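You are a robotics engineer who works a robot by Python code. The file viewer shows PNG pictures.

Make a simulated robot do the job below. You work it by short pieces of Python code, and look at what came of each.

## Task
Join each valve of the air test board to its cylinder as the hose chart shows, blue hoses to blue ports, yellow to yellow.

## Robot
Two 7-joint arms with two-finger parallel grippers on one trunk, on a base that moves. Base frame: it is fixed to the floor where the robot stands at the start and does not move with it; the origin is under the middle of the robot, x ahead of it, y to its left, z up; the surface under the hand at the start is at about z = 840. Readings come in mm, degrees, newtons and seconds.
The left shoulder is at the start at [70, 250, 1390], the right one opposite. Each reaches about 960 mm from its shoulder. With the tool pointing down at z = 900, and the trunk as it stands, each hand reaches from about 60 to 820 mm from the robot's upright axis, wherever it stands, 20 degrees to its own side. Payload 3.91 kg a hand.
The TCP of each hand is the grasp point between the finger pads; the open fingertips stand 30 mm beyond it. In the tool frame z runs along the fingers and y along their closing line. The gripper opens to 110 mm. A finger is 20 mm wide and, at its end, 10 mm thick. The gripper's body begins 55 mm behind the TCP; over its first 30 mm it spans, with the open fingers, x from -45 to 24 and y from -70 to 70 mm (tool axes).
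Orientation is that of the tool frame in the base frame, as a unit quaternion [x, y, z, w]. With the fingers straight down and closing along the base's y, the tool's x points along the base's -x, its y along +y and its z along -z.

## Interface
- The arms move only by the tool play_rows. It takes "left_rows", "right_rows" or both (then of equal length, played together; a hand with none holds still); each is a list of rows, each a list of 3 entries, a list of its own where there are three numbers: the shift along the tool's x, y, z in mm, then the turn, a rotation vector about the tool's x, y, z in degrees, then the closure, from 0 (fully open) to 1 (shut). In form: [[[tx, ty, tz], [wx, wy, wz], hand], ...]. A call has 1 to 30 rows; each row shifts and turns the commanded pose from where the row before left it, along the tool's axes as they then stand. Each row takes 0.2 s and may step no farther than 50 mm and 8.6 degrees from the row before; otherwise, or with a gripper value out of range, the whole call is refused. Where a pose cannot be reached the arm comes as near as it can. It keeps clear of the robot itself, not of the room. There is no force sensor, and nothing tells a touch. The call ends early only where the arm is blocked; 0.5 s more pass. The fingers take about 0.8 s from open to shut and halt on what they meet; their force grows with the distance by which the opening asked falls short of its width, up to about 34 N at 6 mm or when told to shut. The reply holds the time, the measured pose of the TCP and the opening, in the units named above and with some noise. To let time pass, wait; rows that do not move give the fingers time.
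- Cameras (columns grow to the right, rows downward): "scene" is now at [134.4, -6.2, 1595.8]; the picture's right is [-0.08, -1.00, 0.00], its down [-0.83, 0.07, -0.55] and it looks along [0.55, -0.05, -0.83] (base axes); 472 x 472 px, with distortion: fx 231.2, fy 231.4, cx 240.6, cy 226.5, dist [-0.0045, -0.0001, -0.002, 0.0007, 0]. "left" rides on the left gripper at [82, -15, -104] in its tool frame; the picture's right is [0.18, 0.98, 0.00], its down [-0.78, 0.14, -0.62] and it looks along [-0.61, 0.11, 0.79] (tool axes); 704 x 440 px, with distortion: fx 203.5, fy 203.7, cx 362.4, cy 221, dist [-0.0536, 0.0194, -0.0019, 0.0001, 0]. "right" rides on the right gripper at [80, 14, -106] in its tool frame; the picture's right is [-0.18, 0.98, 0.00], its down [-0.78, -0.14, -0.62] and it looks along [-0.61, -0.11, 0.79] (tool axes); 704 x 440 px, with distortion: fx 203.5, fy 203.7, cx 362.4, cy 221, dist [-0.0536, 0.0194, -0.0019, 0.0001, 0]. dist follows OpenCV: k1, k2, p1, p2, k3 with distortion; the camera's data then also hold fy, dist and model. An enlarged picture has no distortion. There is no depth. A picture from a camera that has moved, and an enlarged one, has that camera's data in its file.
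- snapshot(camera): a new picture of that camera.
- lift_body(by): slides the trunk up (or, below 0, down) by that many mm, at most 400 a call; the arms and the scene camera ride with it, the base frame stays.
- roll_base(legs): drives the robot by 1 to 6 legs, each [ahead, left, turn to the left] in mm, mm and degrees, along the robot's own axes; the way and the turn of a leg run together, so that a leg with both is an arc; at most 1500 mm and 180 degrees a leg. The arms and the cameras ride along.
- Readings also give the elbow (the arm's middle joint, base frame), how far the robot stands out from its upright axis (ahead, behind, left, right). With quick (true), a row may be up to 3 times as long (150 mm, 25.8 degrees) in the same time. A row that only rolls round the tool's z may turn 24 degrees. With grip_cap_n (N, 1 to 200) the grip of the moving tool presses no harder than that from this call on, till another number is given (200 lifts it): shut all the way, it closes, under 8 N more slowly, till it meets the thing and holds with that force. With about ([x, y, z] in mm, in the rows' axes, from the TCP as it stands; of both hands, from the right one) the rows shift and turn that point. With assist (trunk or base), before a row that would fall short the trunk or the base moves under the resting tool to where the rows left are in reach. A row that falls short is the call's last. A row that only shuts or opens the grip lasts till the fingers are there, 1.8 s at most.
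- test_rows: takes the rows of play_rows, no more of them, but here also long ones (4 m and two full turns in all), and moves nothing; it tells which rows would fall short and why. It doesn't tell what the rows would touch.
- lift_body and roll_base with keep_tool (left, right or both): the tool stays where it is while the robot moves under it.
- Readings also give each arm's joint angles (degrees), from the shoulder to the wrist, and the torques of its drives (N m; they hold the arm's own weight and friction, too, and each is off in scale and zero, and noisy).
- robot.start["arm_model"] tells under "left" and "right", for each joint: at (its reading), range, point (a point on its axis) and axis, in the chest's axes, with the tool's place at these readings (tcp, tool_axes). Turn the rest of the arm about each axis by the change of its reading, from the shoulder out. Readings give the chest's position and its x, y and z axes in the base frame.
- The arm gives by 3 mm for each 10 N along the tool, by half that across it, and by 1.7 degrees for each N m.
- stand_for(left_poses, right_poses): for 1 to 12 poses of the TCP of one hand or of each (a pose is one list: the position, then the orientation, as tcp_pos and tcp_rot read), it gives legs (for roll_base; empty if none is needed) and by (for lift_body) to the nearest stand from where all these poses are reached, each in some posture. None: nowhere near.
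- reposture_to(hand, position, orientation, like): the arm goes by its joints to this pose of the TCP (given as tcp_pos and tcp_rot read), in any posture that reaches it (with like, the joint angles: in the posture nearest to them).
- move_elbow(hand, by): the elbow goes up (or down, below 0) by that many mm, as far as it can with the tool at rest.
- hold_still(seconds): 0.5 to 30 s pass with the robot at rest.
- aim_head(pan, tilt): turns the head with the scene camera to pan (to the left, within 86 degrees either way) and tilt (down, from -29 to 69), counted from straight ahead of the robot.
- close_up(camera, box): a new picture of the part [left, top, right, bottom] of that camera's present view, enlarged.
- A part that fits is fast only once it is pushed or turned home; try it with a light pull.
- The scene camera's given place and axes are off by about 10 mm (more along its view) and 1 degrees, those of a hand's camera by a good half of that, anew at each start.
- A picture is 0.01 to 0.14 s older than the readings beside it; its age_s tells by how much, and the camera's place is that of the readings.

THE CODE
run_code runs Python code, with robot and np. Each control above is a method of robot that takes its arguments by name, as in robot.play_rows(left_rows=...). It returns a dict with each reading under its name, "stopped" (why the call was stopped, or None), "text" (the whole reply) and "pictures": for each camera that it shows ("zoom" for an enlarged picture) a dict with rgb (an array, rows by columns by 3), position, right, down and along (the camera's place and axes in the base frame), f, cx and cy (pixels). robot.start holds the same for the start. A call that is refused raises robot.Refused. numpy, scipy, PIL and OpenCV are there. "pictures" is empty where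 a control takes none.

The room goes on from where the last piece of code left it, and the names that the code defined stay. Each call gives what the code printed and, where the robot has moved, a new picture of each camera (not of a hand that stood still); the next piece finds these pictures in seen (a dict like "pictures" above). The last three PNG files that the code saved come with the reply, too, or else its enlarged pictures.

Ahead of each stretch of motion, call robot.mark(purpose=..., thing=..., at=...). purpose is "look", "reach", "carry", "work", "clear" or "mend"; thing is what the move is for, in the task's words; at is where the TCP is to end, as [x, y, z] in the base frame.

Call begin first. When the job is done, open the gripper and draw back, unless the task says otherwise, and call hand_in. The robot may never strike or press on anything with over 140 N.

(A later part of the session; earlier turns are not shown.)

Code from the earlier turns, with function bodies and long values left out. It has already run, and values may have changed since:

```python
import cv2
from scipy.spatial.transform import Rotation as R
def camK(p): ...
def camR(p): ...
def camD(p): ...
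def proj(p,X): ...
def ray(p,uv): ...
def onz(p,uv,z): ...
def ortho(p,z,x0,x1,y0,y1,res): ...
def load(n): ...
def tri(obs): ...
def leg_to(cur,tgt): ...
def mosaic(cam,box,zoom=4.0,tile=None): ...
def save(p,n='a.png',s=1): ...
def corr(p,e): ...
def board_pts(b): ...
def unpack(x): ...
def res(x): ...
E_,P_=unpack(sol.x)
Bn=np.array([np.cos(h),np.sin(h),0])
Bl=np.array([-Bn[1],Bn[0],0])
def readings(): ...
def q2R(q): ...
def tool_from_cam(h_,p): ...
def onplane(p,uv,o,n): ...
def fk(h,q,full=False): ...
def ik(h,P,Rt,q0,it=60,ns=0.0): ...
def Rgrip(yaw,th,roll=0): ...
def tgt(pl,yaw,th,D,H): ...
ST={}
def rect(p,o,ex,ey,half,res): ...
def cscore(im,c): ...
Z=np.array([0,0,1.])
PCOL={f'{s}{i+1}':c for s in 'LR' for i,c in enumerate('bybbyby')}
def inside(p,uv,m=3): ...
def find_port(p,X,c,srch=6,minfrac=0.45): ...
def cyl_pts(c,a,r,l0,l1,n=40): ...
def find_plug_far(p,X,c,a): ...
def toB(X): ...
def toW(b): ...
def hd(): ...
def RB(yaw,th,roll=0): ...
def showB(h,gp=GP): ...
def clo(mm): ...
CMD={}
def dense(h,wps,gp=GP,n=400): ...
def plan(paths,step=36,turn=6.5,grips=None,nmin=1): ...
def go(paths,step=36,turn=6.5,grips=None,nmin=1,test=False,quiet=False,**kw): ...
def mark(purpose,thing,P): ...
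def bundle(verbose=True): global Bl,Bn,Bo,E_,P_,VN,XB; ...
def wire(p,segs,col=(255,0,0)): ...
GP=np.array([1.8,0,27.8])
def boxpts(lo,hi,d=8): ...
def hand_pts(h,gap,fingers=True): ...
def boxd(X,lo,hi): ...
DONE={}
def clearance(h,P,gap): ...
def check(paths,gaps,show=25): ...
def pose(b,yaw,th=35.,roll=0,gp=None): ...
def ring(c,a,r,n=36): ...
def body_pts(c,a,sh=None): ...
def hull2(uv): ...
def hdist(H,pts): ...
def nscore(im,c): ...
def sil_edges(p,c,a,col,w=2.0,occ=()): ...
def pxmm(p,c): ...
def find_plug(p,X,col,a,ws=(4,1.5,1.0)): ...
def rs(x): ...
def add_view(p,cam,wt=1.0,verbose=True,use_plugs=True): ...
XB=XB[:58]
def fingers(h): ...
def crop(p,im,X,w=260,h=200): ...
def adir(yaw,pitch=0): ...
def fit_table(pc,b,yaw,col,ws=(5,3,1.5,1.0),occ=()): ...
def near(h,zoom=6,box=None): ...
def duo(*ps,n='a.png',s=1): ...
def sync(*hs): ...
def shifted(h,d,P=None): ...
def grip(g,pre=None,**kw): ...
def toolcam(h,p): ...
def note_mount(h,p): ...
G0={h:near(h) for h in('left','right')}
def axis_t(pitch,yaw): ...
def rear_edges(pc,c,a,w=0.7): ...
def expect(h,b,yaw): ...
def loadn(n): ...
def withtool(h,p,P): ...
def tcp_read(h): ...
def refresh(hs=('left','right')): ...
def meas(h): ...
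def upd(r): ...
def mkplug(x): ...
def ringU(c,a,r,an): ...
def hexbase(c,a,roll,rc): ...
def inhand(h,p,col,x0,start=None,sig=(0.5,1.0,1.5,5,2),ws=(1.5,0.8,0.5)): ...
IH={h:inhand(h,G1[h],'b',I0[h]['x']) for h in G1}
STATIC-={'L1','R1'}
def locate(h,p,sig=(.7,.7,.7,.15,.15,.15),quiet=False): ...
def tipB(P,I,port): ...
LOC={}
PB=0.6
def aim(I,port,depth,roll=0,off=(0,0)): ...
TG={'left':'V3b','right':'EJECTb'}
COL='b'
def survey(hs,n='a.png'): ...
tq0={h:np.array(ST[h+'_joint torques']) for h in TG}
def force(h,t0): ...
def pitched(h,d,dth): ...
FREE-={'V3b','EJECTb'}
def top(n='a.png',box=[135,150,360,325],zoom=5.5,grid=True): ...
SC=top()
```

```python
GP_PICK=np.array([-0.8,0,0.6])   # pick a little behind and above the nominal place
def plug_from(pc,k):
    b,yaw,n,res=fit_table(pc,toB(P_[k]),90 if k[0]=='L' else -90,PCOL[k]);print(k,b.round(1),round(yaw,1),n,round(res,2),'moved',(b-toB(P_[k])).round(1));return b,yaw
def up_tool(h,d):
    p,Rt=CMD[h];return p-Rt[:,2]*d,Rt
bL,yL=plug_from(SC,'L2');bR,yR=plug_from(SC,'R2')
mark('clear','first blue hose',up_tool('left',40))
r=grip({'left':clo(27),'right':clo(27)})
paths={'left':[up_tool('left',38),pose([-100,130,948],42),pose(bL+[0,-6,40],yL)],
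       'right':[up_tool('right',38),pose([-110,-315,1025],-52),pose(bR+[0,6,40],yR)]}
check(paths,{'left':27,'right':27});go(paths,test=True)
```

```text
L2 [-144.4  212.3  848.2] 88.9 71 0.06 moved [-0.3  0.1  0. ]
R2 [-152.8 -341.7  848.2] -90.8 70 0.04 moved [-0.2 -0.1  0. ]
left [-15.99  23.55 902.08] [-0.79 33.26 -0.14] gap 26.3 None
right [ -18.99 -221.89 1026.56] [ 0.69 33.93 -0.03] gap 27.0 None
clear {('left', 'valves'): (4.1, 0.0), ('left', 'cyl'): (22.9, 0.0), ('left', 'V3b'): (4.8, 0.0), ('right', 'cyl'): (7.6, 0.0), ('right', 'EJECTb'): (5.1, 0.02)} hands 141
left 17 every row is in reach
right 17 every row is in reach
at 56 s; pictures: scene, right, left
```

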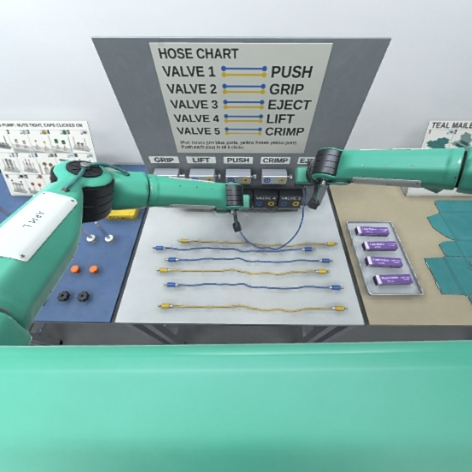

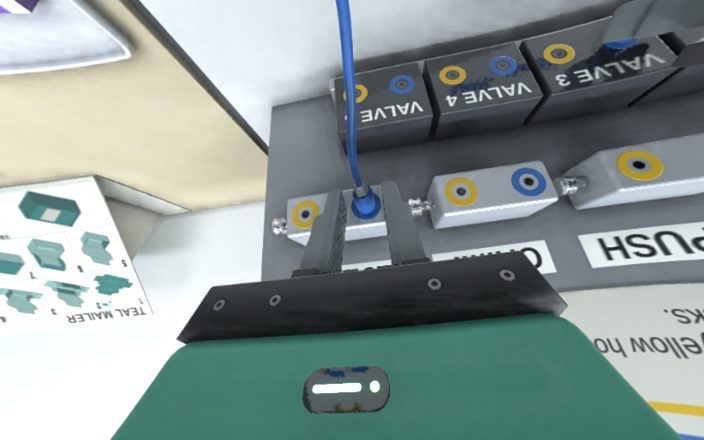

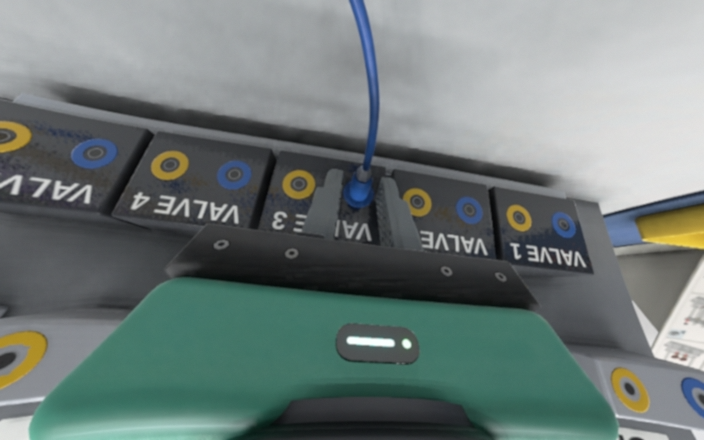

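```python
mark('reach','first yellow hose',paths['left'][-1])
r=go(paths)
HB={'left':[290,90,440,200],'right':[285,95,435,205]}
def hover_look(kL,kR):
    out={};ims=[]
    for h,k,b,y in(('left',kL,bL,yL),('right',kR,bR,yR)):
        m=mosaic(h,HB[h],4);pc=corr(m,E_[h]);f=fit_table(pc,b,y,PCOL[k],ws=(3,1.5,1.0));out[h]=f
        print(k,f[0].round(1),round(f[1],1),f[2],round(f[3],2),'vs scene',(f[0]-b).round(1))
        a=adir(f[1]);c=toW(f[0]);ims.append(wire(pc,[ring(c+a*s,a,7.2) for s in(12.5,-9.4)]))
    duo(*ims);return out
HV=hover_look('L2','R2')
SC=top('b.png',zoom=4.5)
```

```text
left 17 rows [-146.83  205.8   890.14] [88.9  34.83  0.2 ] lag [-2.48 -0.48  1.92] gap 26.3 q [  66.   20. -101.   76. -126.   98.  -27.]
right 17 rows [-155.02 -333.98  890.39] [-90.82  35.17  -0.38] lag [-2.24  1.76  2.17] gap 27.0 q [  67.   36. -104.   84. -126.   92.  -29.]
L2 [-145.3  212.7  848.2] 88.8 59 0.05 vs scene [-0.9  0.4  0. ]
R2 [-153.1 -341.3  848.2] -90.7 62 0.07 vs scene [-0.3  0.5  0. ]
at 60 s; pictures: scene, right, left, a.png, b.png
```

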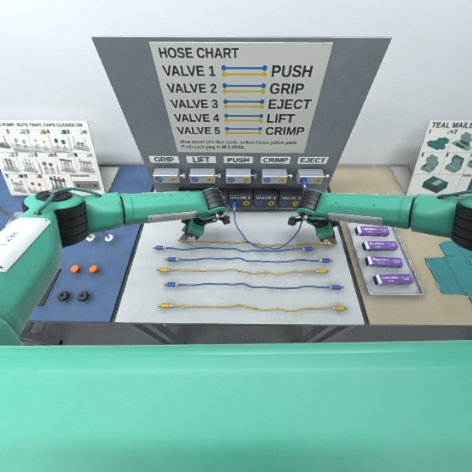

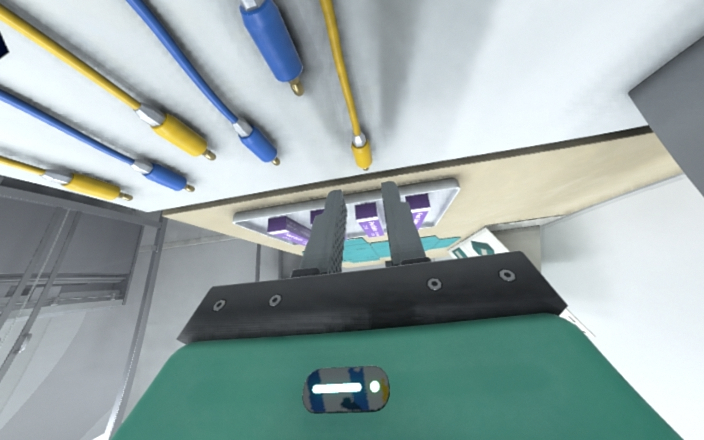

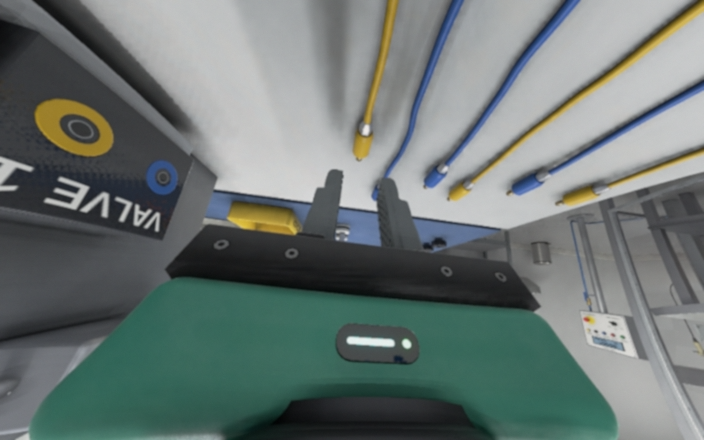

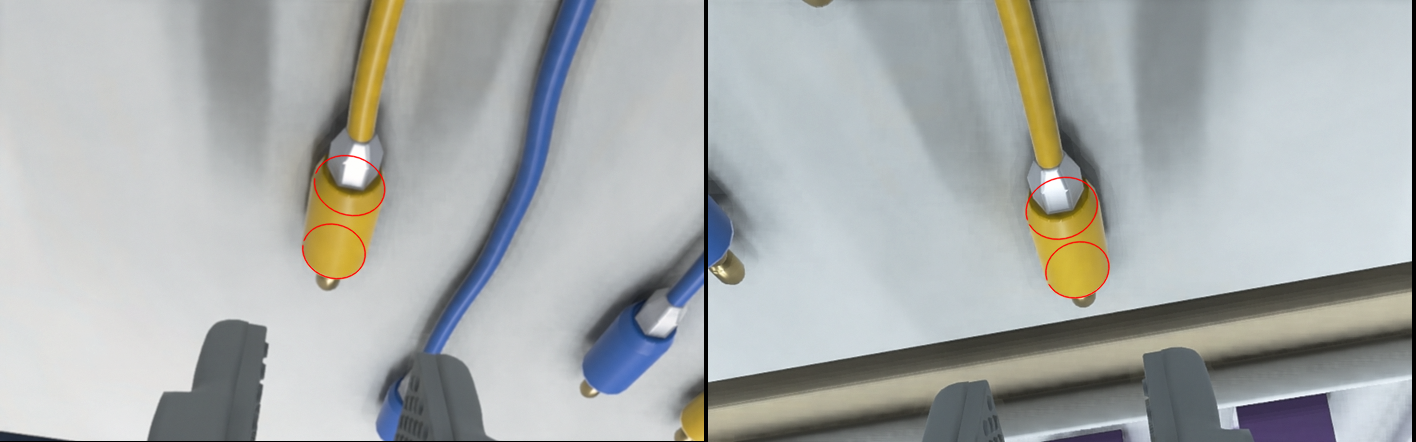

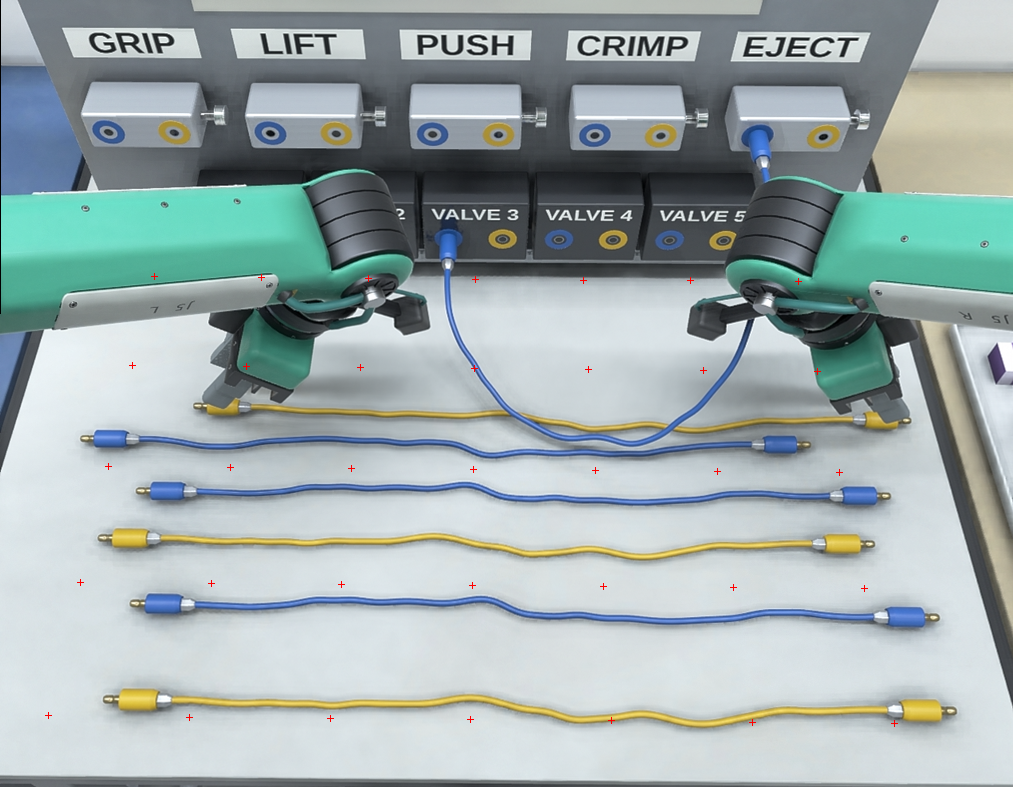

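```python
def pickpose(f,dz=0.5,back=0.8): 
    return pose(f[0]+np.array([-back*np.cos(np.radians(f[1])),-back*np.sin(np.radians(f[1])),dz]),f[1])
sync()
paths={h:[pickpose(HV[h])] for h in HV}
mark('reach','first yellow hose',paths['left'][-1])
r=go(paths,step=14)
def pre_look(col):
    ims=[]
    for h in HV:
        m=near(h);pc=corr(m,E_[h]);f=fit_table(pc,HV[h][0],HV[h][1],col,ws=(2,1.0));ims.append(m)
        print(h,'plug now',f[0].round(1),round(f[1],1),f[2],'expect in hand (hover fit)',expect(h,HV[h][0],0).round(2),'(this fit)',expect(h,f[0],0).round(2))
    duo(*ims)
pre_look('y')
```

```text
left 5 rows [-144.45  212.77  847.35] [88.77 35.04 -0.22] lag [ 0.86  0.86 -1.37] gap 26.3 q [  63.   18. -102.   70. -128.   93.  -28.]
right 5 rows [-151.87 -341.02  849.78] [-90.78  35.04  -0.01] lag [ 1.2  -0.56  1.06] gap 27.0 q [  64.   34. -105.   78. -128.   87.  -30.]
left plug now [-144.9  211.4  848.2] 89.1 29 expect in hand (hover fit) [-0.08  0.    0.88  0.    0.  ] (this fit) [-1.35  0.    0.88  0.    0.  ]
right plug now [-152.9 -345.   848.2] -90.9 41 expect in hand (hover fit) [ 0.25  0.   -1.56  0.    0.  ] (this fit) [ 3.98  0.   -1.56  0.    0.  ]
at 62 s; pictures: scene, right, left, a.png
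```

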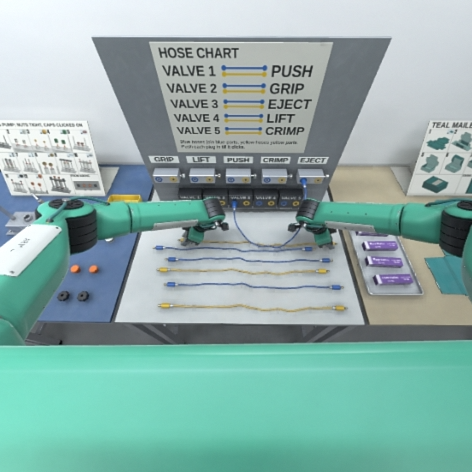

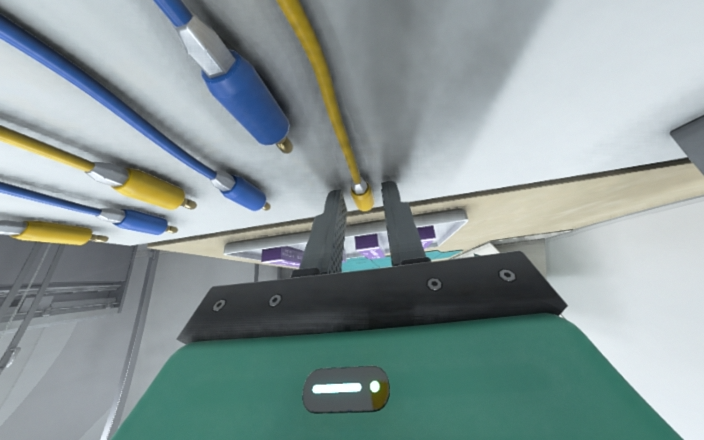

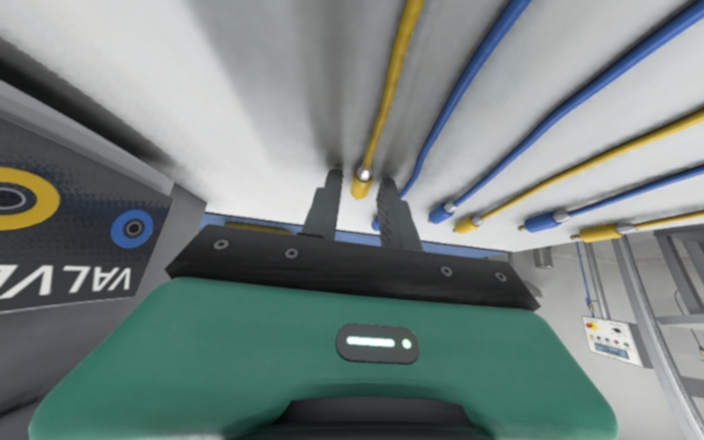

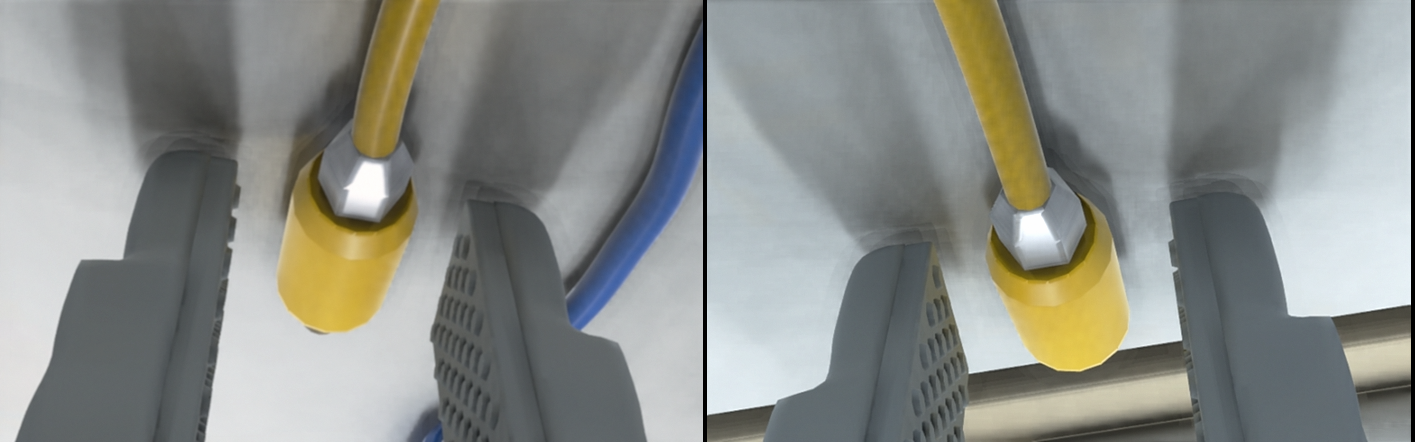

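```python
def take(col):
    global COL;COL=col
    r=grip({h:1.0 for h in HV})
    for h in HV:
        G0[h]=near(h);x0=0.7*np.array([0.8,0,-0.5,0,0])+0.3*expect(h,HV[h][0],0)+[0,0,0,PB,0]
        IH[h]=inhand(h,G0[h],col,x0,start=x0+[0,0.3 if h=='left' else -0.4,0,0,0],sig=(0.8,1.0,0.7,5,2),ws=(2.0,1.2,0.7,0.5))
    duo(*[IH[h]['im'] for h in HV],s=1.7)
take('y');STATIC-={'L2','R2'}
TG={'left':'V3y','right':'EJECTy'}
bL,yL=HV['left'][:2];bR,yR=HV['right'][:2]
tL,tR=toB(P_[TG['left']]),toB(P_[TG['right']])
paths={'left':[pose(bL+[-22,-8,28],yL-3),pose([-170,110,955],46),pose(tL+[-85,8,24],5),aim(IH['left'],TG['left'],-14)],
       'right':[pose(bR+[-24,6,28],yR+3),pose([-185,-315,975],-52),pose(tR+[-88,-6,2],-6),aim(IH['right'],TG['right'],-14)]}
check(paths,{'left':14,'right':14});go(paths,test=True)
```

```text
left [-144.36  212.33  847.43] [88.78 35.07 -0.16] gap 13.4 None
right [-152.71 -343.38  848.56] [-90.76  35.09   0.1 ] gap 13.4 None
left in hand [0.58 0.38 0.05 1.13 0.27] hex [28.45  5.09] n 27 43 res 0.2 tip side/up [0.51 0.56]
right in hand [-0.1  -0.33 -0.09  1.52  0.17] hex [-28.93   5.07] n 28 43 res 0.18 tip side/up [-0.25  0.58]
clear {('left', 'table'): (1.2, 0.0), ('left', 'V3b'): (21.8, 1.0), ('right', 'table'): (1.2, 0.0), ('right', 'EJECTb'): (24.3, 1.0)} hands 110
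left 17 every row is in reach
right 17 every row is in reach
at 63 s; pictures: scene, right, left, a.png
```

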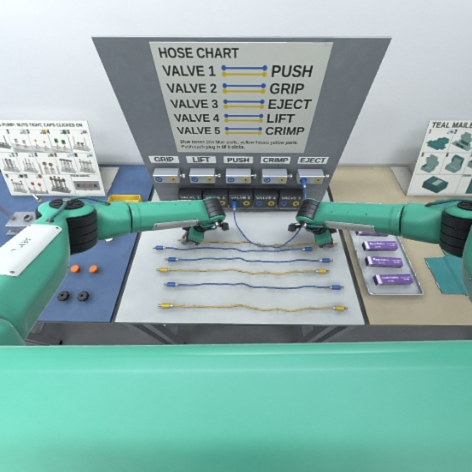

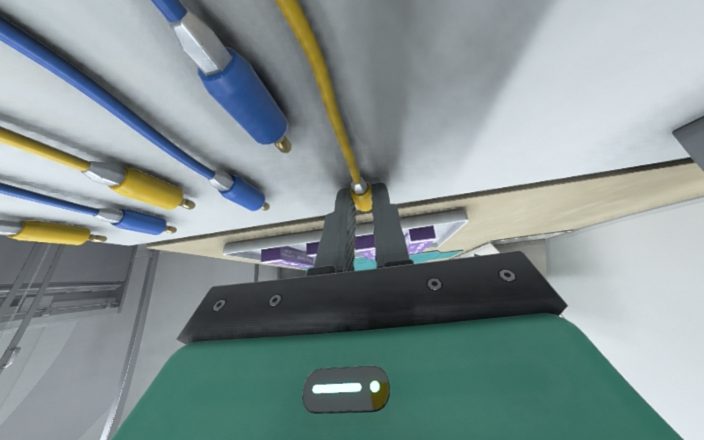

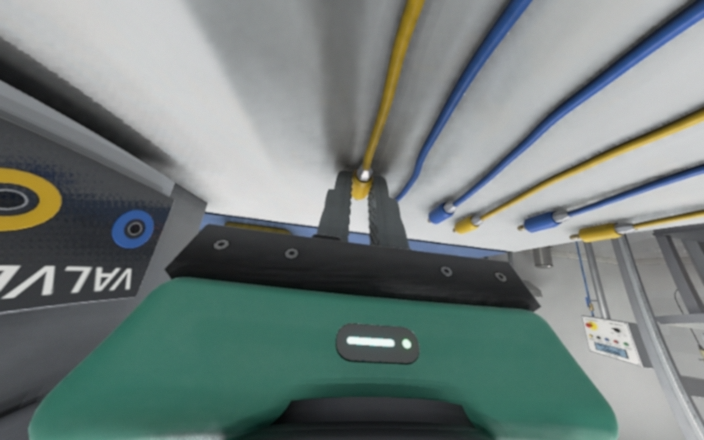

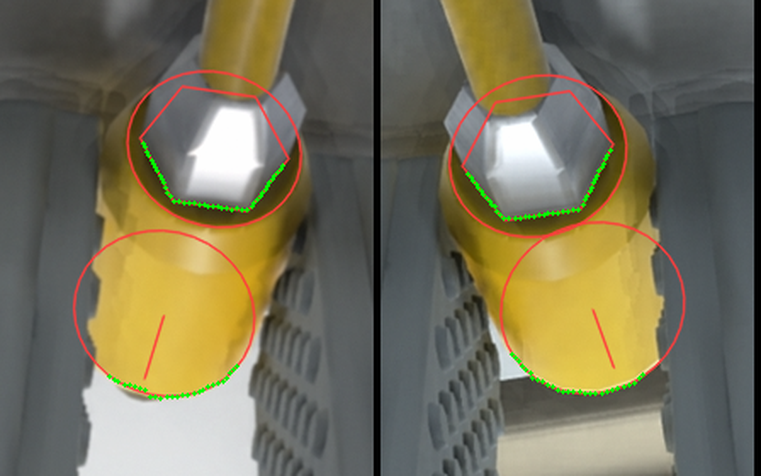

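```python
mark('carry','first yellow hose to VALVE 3 and EJECT',paths['left'][-1])
r=go(paths,step=30,turn=6)
survey(TG)
SC=top('b.png',zoom=4.5)
```

```text
left 19 rows [-38.16 -25.04 900.12] [-0.35 34.62  0.26] lag [ 1.91 -0.66  0.  ] gap 13.4 q [  74.    5. -115.   70. -139.   55.  -88.]
right 19 rows [ -39.4  -274.85 1025.46] [-0.45 34.41  0.24] lag [ 0.08 -1.28  0.18] gap 13.4 q [  89.   48. -117.   99. -133.   48. -104.]
left in hand [0.56 0.33 0.13 1.85 0.27] hex [-31.03   5.05] n 28 43 res 0.23 tip side/up [0.45 0.95]
left ports V1b V1y V2b V2y V3y V4b V4y V5b V5y corr [ 0.29 -0.1   0.93  0.02 -0.02 -0.01] rms 0.3
   V3y tip [-11.89  -0.42  -0.48] yaw/pitch [-0.04  1.45] | cmd tip [-14.02  -0.06   0.4 ]
right in hand [-0.12 -0.34 -0.17  1.62 -0.15] hex [31.    5.05] n 28 43 res 0.2 tip side/up [-0.4   0.55]
right ports CRIMPb CRIMPy EJECTy V3y V4b V4y V5b V5y corr [-0.35 -0.6  -0.49  0.13  0.08  0.05] rms 0.26
   EJECTy tip [-12.97  -2.59   0.39] yaw/pitch [-0.13  0.88] | cmd tip [-14.03  -0.16  -0.03]
at 68 s; pictures: scene, right, left, a.png, b.png
```

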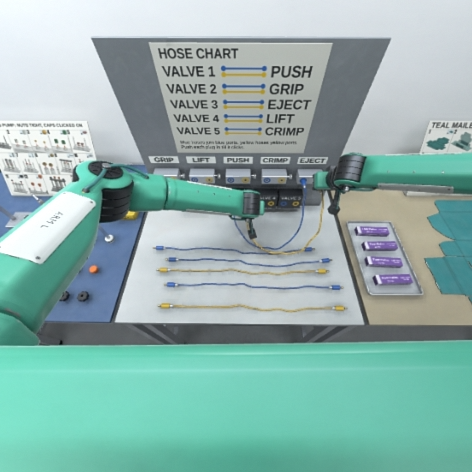

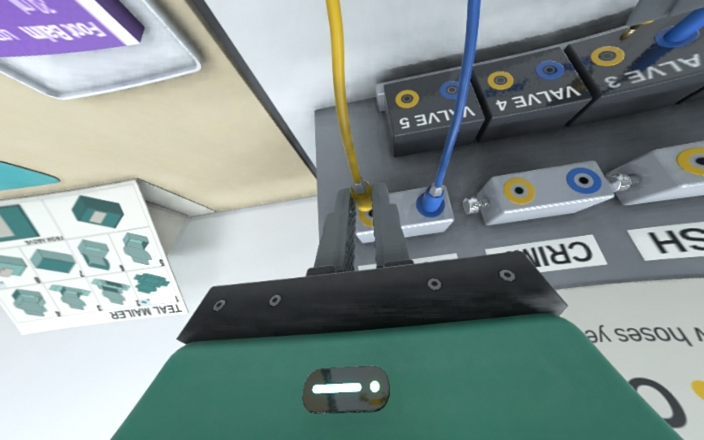

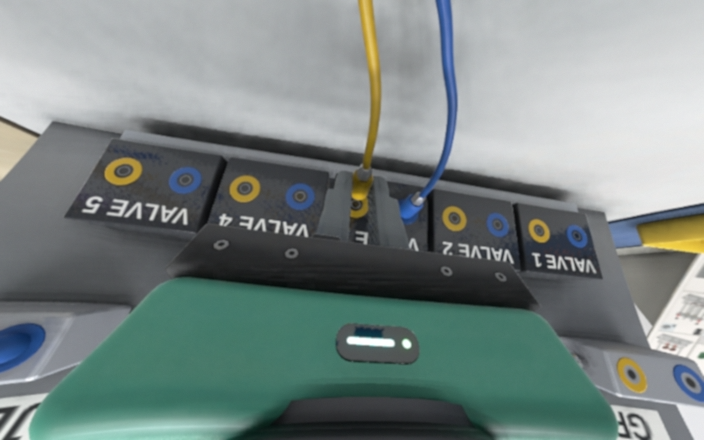

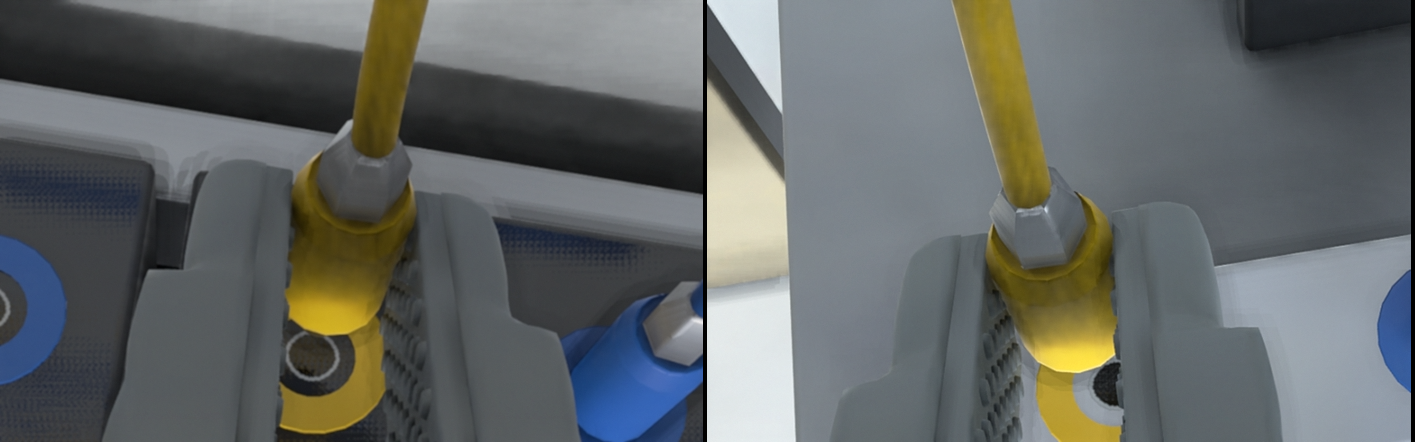

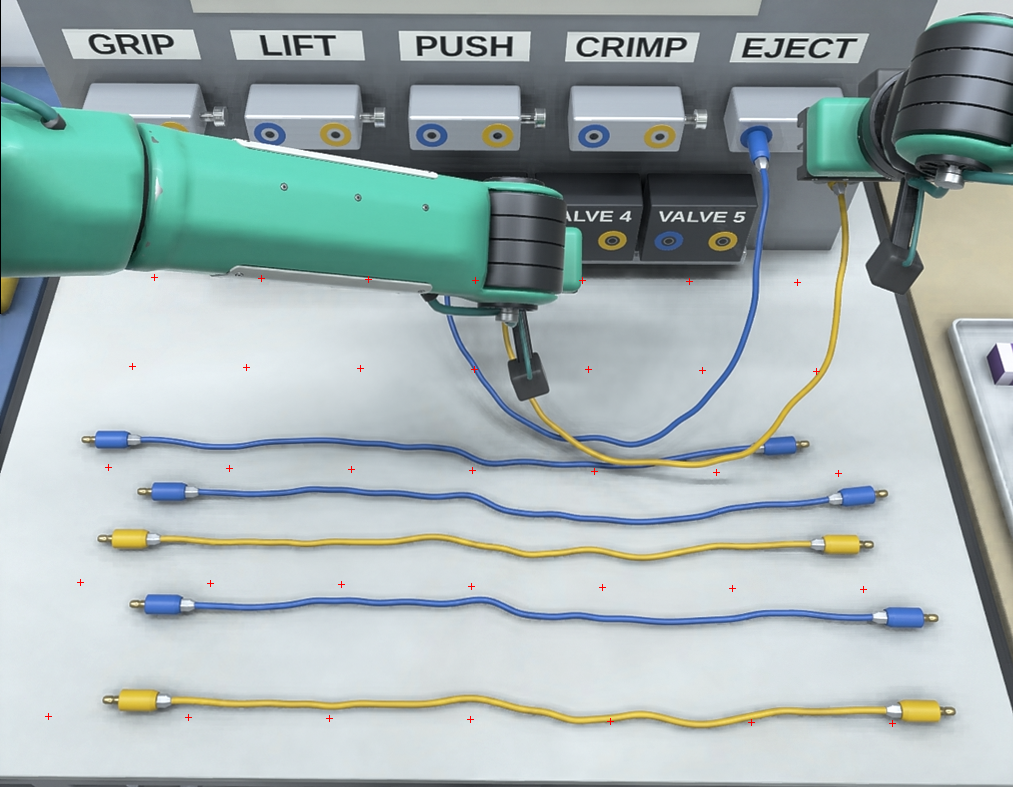

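```python
def approach(depth=-2.5,rolls={}):
    for h in TG: CMD[h]=LOC[h]
    h0=list(TG)[0]
    mark('work','plug hose into '+' and '.join(TG.values()),aim(IH[h0],TG[h0],12.5,rolls.get(h0,0)))
    r=go({h:[aim(IH[h],TG[h],depth,rolls.get(h,0))] for h in TG},step=7)
    survey(TG)
approach()
```

```text
left 4 rows [-28.08 -24.38 899.62] [-0.26 33.63 -0.07] lag [ 0.49 -0.06 -0.43] gap 13.4 q [  74.    4. -114.   68. -137.   53.  -90.]
right 4 rows [ -26.38 -273.39 1025.83] [ 0.04 34.36 -0.12] lag [1.58 0.18 0.47] gap 13.4 q [  89.   46. -116.   97. -132.   48. -105.]
left in hand [0.59 0.32 0.13 1.91 0.21] hex [28.87  5.04] n 27 43 res 0.22 tip side/up [0.42 0.98]
left ports V1b V1y V2b V2y V3y V4b V4y V5b corr [ 0.47 -0.35 -0.26  0.06 -0.04  0.06] rms 0.23
   V3y tip [-2.46  0.32 -0.94] yaw/pitch [-0.1   0.47] | cmd tip [-2.48 -0.03  0.03]
right in hand [-0.11 -0.34 -0.16  1.65 -0.1 ] hex [31.19  5.04] n 28 43 res 0.2 tip side/up [-0.39  0.58]
right ports CRIMPb CRIMPy V4b V4y V5b V5y corr [-0.42 -0.56 -0.63  0.14  0.01 -0.02] rms 0.18
   EJECTy tip [-1.86  0.05 -0.1 ] yaw/pitch [-0.04  0.87] | cmd tip [-2.49  0.02  0.02]
at 70 s; pictures: scene, right, left, a.png
```

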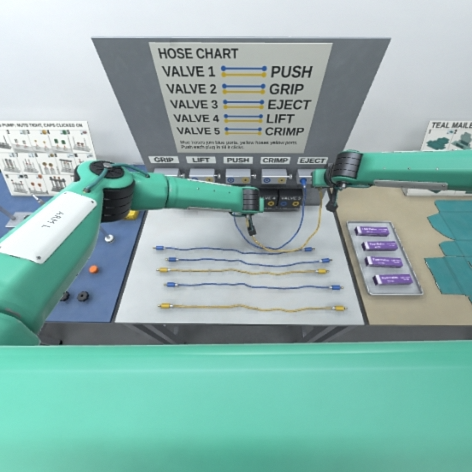

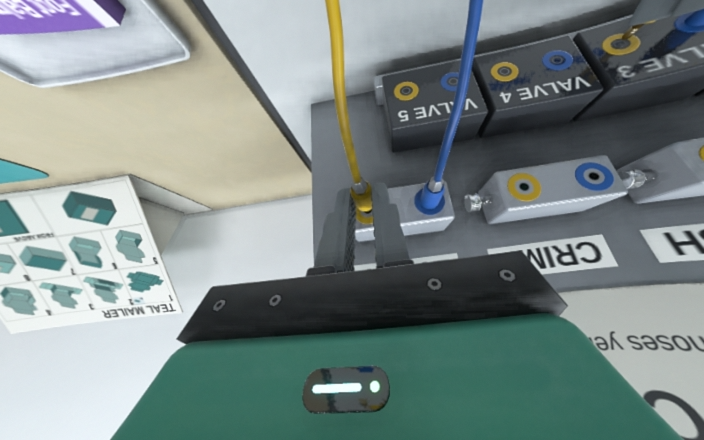

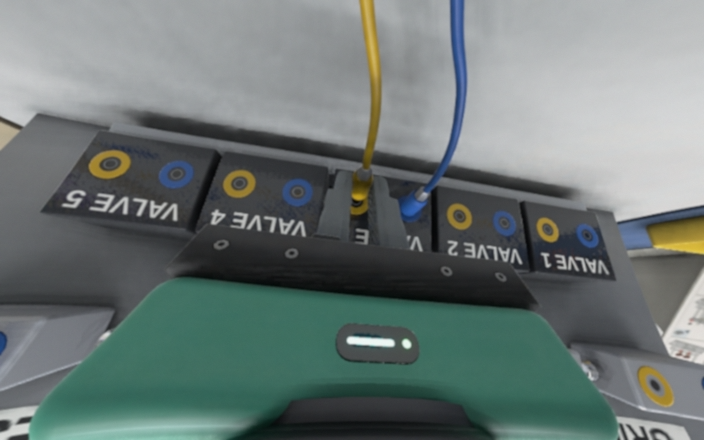

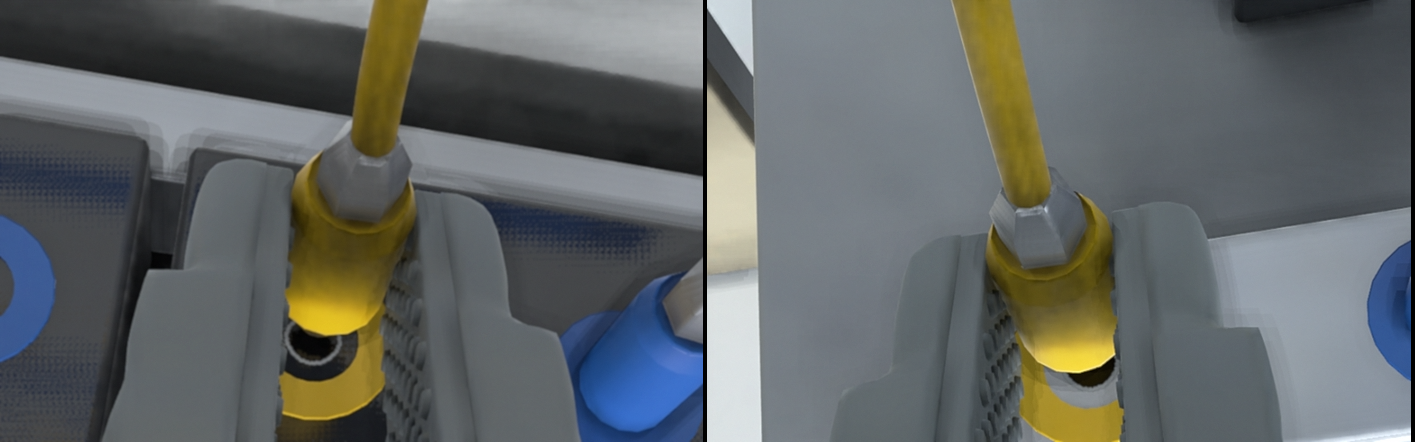

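```python
def push(depth=22.5,rolls={},k=0.75):
    global tq0
    tq0={h:np.array(ST[h+'_joint torques']) for h in TG};paths={}
    for h in TG:
        d=tipB(LOC[h],IH[h],TG[h])[0]-tipB(CMD[h],IH[h],TG[h])[0]
        CMD[h]=shifted(h,k*d);ro=rolls.get(h,0)
        P=aim(IH[h],TG[h],depth,ro,off=(0,0.1));c=P[0]+P[1]@GP;Rn=R.from_rotvec(-P[1][:,1]*np.radians(0.9)).as_matrix()@P[1]
        paths[h]=[aim(IH[h],TG[h],0.5,ro,off=(0,0.2)),aim(IH[h],TG[h],8,ro,off=(0,0.2)),(c-Rn@GP,Rn)]
    r=go(paths,step=3.6)
    for h in TG: print(h,'force',force(h,tq0[h]).round(1))
    survey(TG)
def pull():
    h0=list(TG)[0];mark('work','light pull on plugs in '+' and '.join(TG.values()),shifted(h0,[-9,0,0]));paths={}
    for h in TG:
        d=tipB(CMD[h],IH[h],TG[h])[0][0]-tipB(LOC[h],IH[h],TG[h])[0][0]
        p,Rt=CMD[h];c=p+Rt@GP;Rn=R.from_rotvec(Rt[:,1]*np.radians(1.2)).as_matrix()@Rt
        paths[h]=[(c-Bn*(d+4.0)-Rn@GP,Rn)]
    r=go(paths,step=6)
    for h in TG: print(h,'force',force(h,tq0[h]).round(1))
    survey(TG)
push()
```

```text
left 9 rows [-11.35 -24.91 900.81] [-0.09 33.27  0.18] lag [-7.76 -0.6   0.66] gap 13.4 q [  73.    2. -114.   61. -134.   51.  -95.]
right 9 rows [ -11.25 -273.2  1026.85] [-0.13 33.88 -0.1 ] lag [-8.28  0.36  1.4 ] gap 13.4 q [  89.   44. -116.   92. -128.   46. -108.]
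left force [13.9 -3.2 -1. ]
right force [18.8  1.5 -2.5]
left in hand [ 0.52  0.38 -0.08  2.72  0.22] hex [28.57  5.06] n 27 43 res 0.21 tip side/up [0.48 1.13]
left ports V1y V2b V2y V4b V4y V5b corr [ 0.82 -0.56 -0.22  0.07  0.    0.04] rms 0.08
   V3y tip [14.06  0.22 -0.02] yaw/pitch [0.11 0.91] | cmd tip [22.41  0.07  0.66]
right in hand [-0.15 -0.41 -0.32  1.94 -0.11] hex [31.21  5.04] n 27 43 res 0.2 tip side/up [-0.46  0.54]
right ports CRIMPb CRIMPy V5b V5y corr [-0.26 -1.04  0.    0.07 -0.01 -0.05] rms 0.17
   EJECTy tip [13.74  0.07  0.23] yaw/pitch [-0.23  0.74] | cmd tip [22.45 -0.07  0.47]
at 72 s; pictures: scene, right, left, a.png
```

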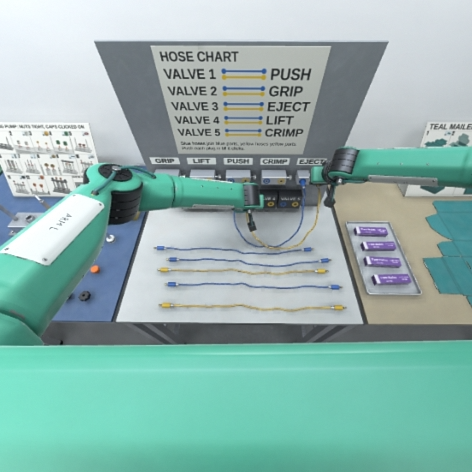

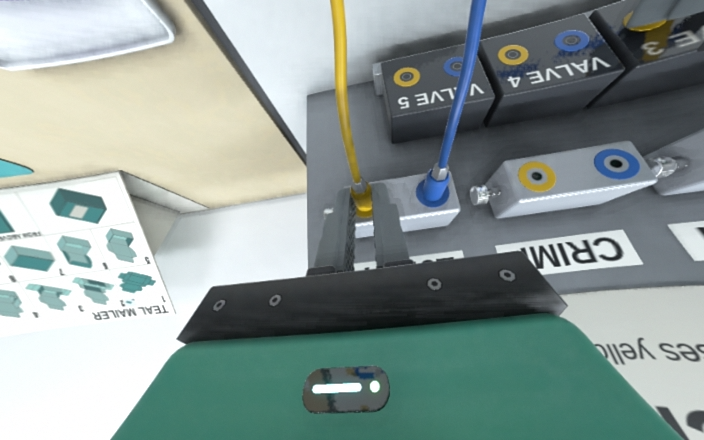

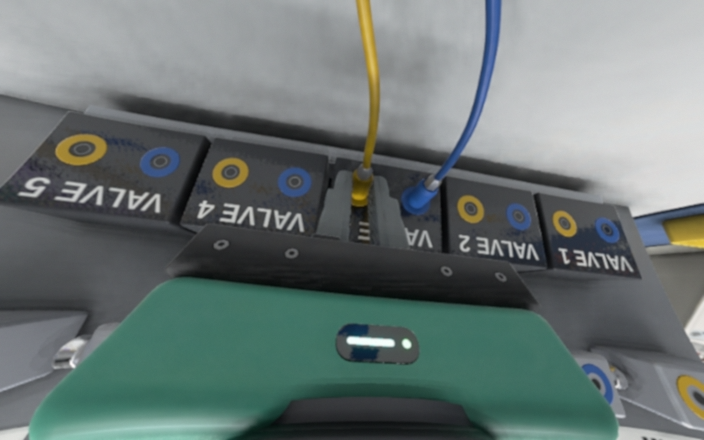

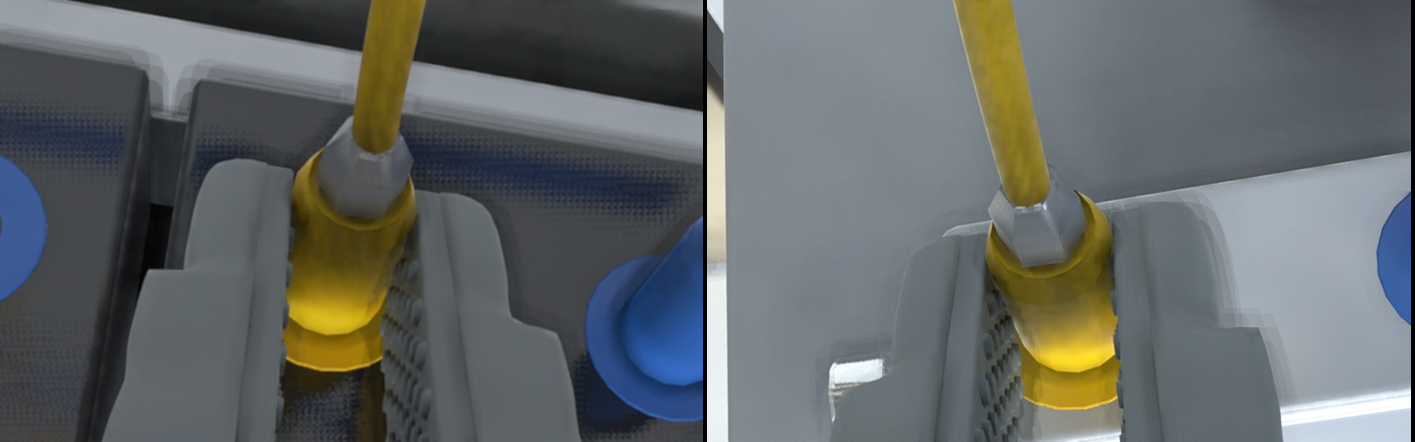

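```python
pull()
SC=top('b.png',zoom=5.5)
```

```text
left 4 rows [-11.34 -23.5  899.82] [-0.08 33.86 -0.35] lag [ 4.6   0.82 -0.33] gap 13.4 q [  73.    3. -114.   64. -136.   52.  -92.]
right 4 rows [ -12.09 -272.06 1026.5 ] [-0.06 33.92  0.05] lag [3.58 1.5  1.05] gap 13.4 q [  89.   45. -116.   94. -130.   46. -107.]
left force [-7.7  0.5  2.2]
right force [-5.3 -0.9 -0.5]
left in hand [ 0.51  0.36 -0.03  2.58  0.22] hex [28.79  5.05] n 27 43 res 0.28 tip side/up [0.46 1.12]
left ports V1y V2b V2y V4b V4y V5b corr [-0.42 -0.12 -0.71  0.02 -0.05  0.02] rms 0.04
   V3y tip [14.01  0.27  0.1 ] yaw/pitch [0.1  1.42] | cmd tip [10.07  0.04  0.1 ]
right in hand [-0.17 -0.39 -0.31  1.84 -0.1 ] hex [31.35  5.04] n 28 43 res 0.2 tip side/up [-0.44  0.51]
right ports CRIMPb CRIMPy V5b V5y corr [-1.03 -0.47  0.74 -0.02 -0.05 -0.06] rms 0.31
   EJECTy tip [13.7   0.17  0.31] yaw/pitch [-0.2   0.76] | cmd tip [ 9.73 -0.05 -0.1 ]
at 73 s; pictures: scene, a.png, b.png
```

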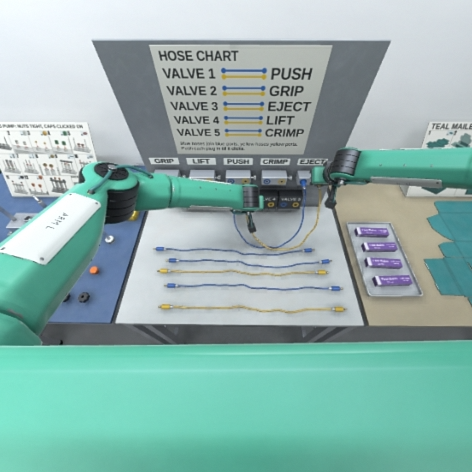

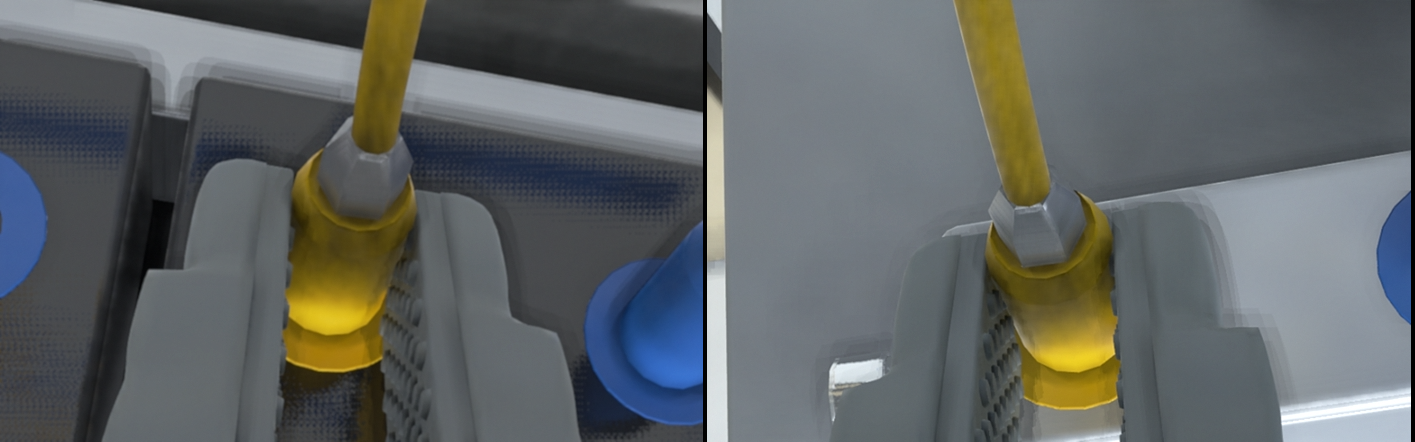

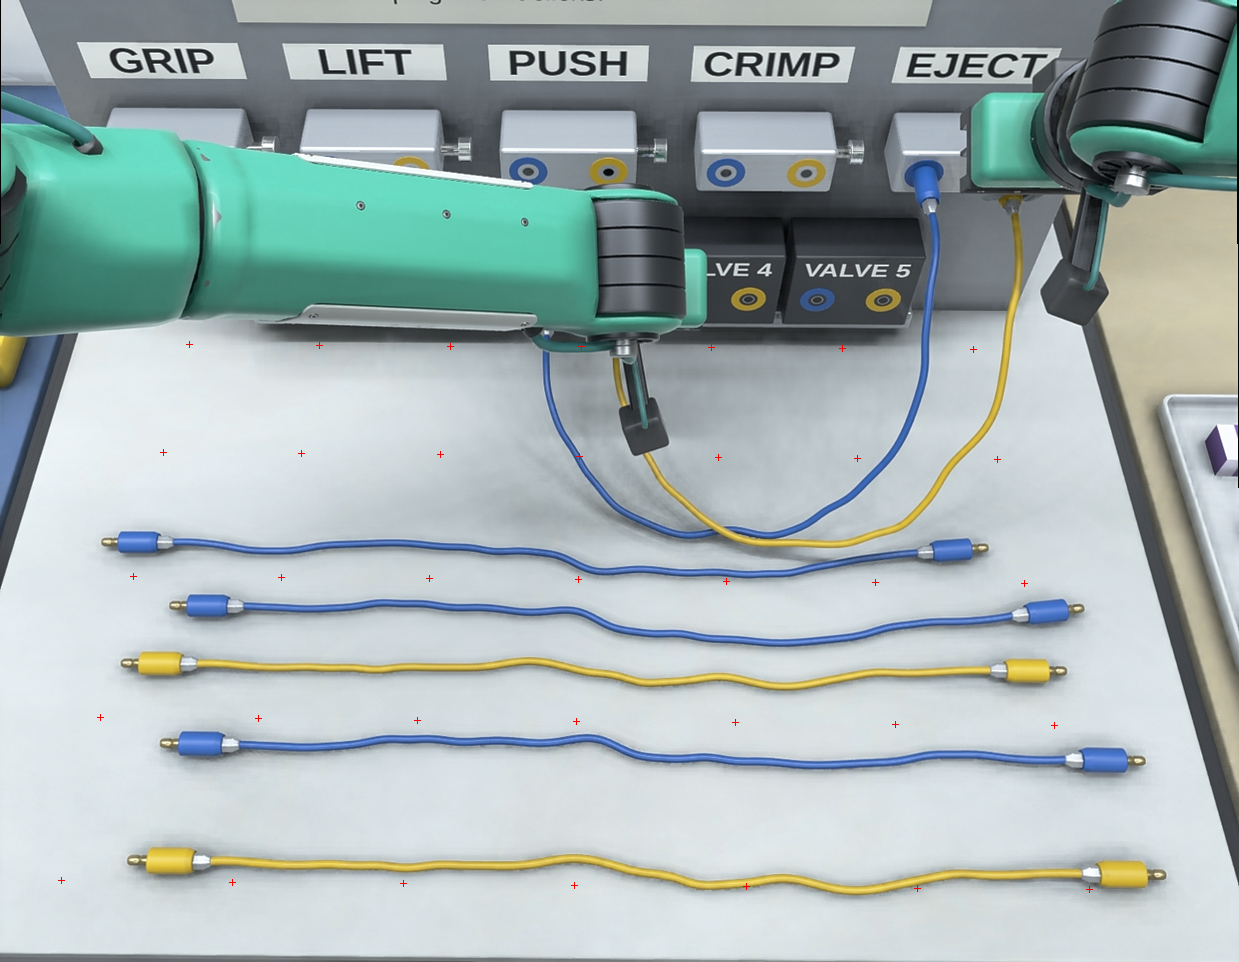

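```python
def done():
    for k in TG.values(): DONE[k]=1;FREE.discard(k)
def release(thing):
    h0=list(TG)[0];mark('clear',thing,up_tool(h0,38))
    r=grip({h:clo(27) for h in TG})
    for h in TG:
        p,Rt=CMD[h];m,Rm=meas(h);CMD[h]=((p+m)/2,R.from_matrix([Rt,Rm]).mean().as_matrix())
done()
bL,yL=plug_from(SC,'L3');bR,yR=plug_from(SC,'R3')
def nextpaths(): return {'left':[up_tool('left',40),pose([-115,150,960],45),pose(bL+[0,-6,38],yL)],
       'right':[up_tool('right',38),pose([-175,-290,1035],-40),pose(bR+[-72,-4,62],yR+6),pose(bR+[-36,2,30],yR),pose(bR+[0,4,27],yR)]}
check(nextpaths(),{'left':27,'right':27});go(nextpaths(),test=True)
```

```text
L3 [-176.5  299.5  848.2] 90.1 78 0.11 moved [-0.2 -1.4  0. ]
R3 [-177.9 -253.1  848.2] -84.6 78 0.1 moved [-1.1  0.2  0. ]
clear {('left', 'valves'): (4.8, 0.0), ('left', 'cyl'): (23.6, 0.0), ('left', 'V3b'): (11.2, 0.0), ('left', 'V3y'): (5.1, 0.0), ('right', 'cyl'): (4.6, 0.0), ('right', 'EJECTb'): (14.6, 0.0), ('right', 'EJECTy'): (5.1, 0.0)} hands 126
left 18 every row is in reach
right 18 every row is in reach
at 73 s; pictures: scene
```

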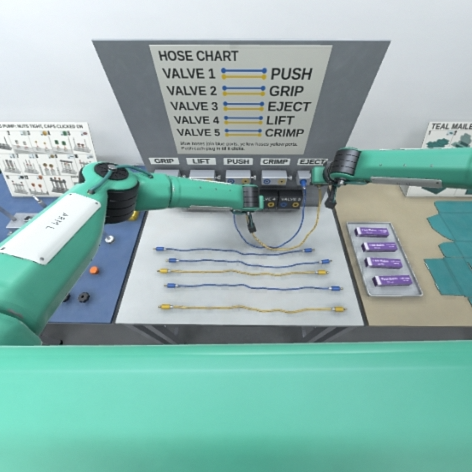

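```python
release('first yellow hose')
paths=nextpaths();mark('reach','second blue hose',paths['left'][-1])
r=go(paths)
HV=hover_look('L3','R3')
SC=top('b.png',zoom=4.5)
```

```text
left [-15.85 -23.38 901.55] [-0.15 33.28 -0.11] gap 27.2 None
right [ -17.2  -270.4  1026.21] [-0.07 33.97  0.16] gap 27.4 None
left 18 rows [-176.94  292.92  888.09] [89.87 34.88 -0.04] lag [-0.43 -0.58  1.87] gap 27.2 q [  67.   31. -105.   85. -126.   94.  -26.]
right 18 rows [-179.28 -251.23  875.19] [-84.79  35.55  -0.29] lag [-1.42 -2.16 -0.03] gap 27.4 q [  67.   28. -108.   86. -126.   93.  -24.]
L3 [-177.1  302.   848.2] 89.9 69 0.07 vs scene [-0.6  2.5  0. ]
R3 [-178.9 -253.6  848.2] -84.5 56 0.06 vs scene [-1.1 -0.5  0. ]
at 79 s; pictures: scene, right, left, a.png, b.png
```

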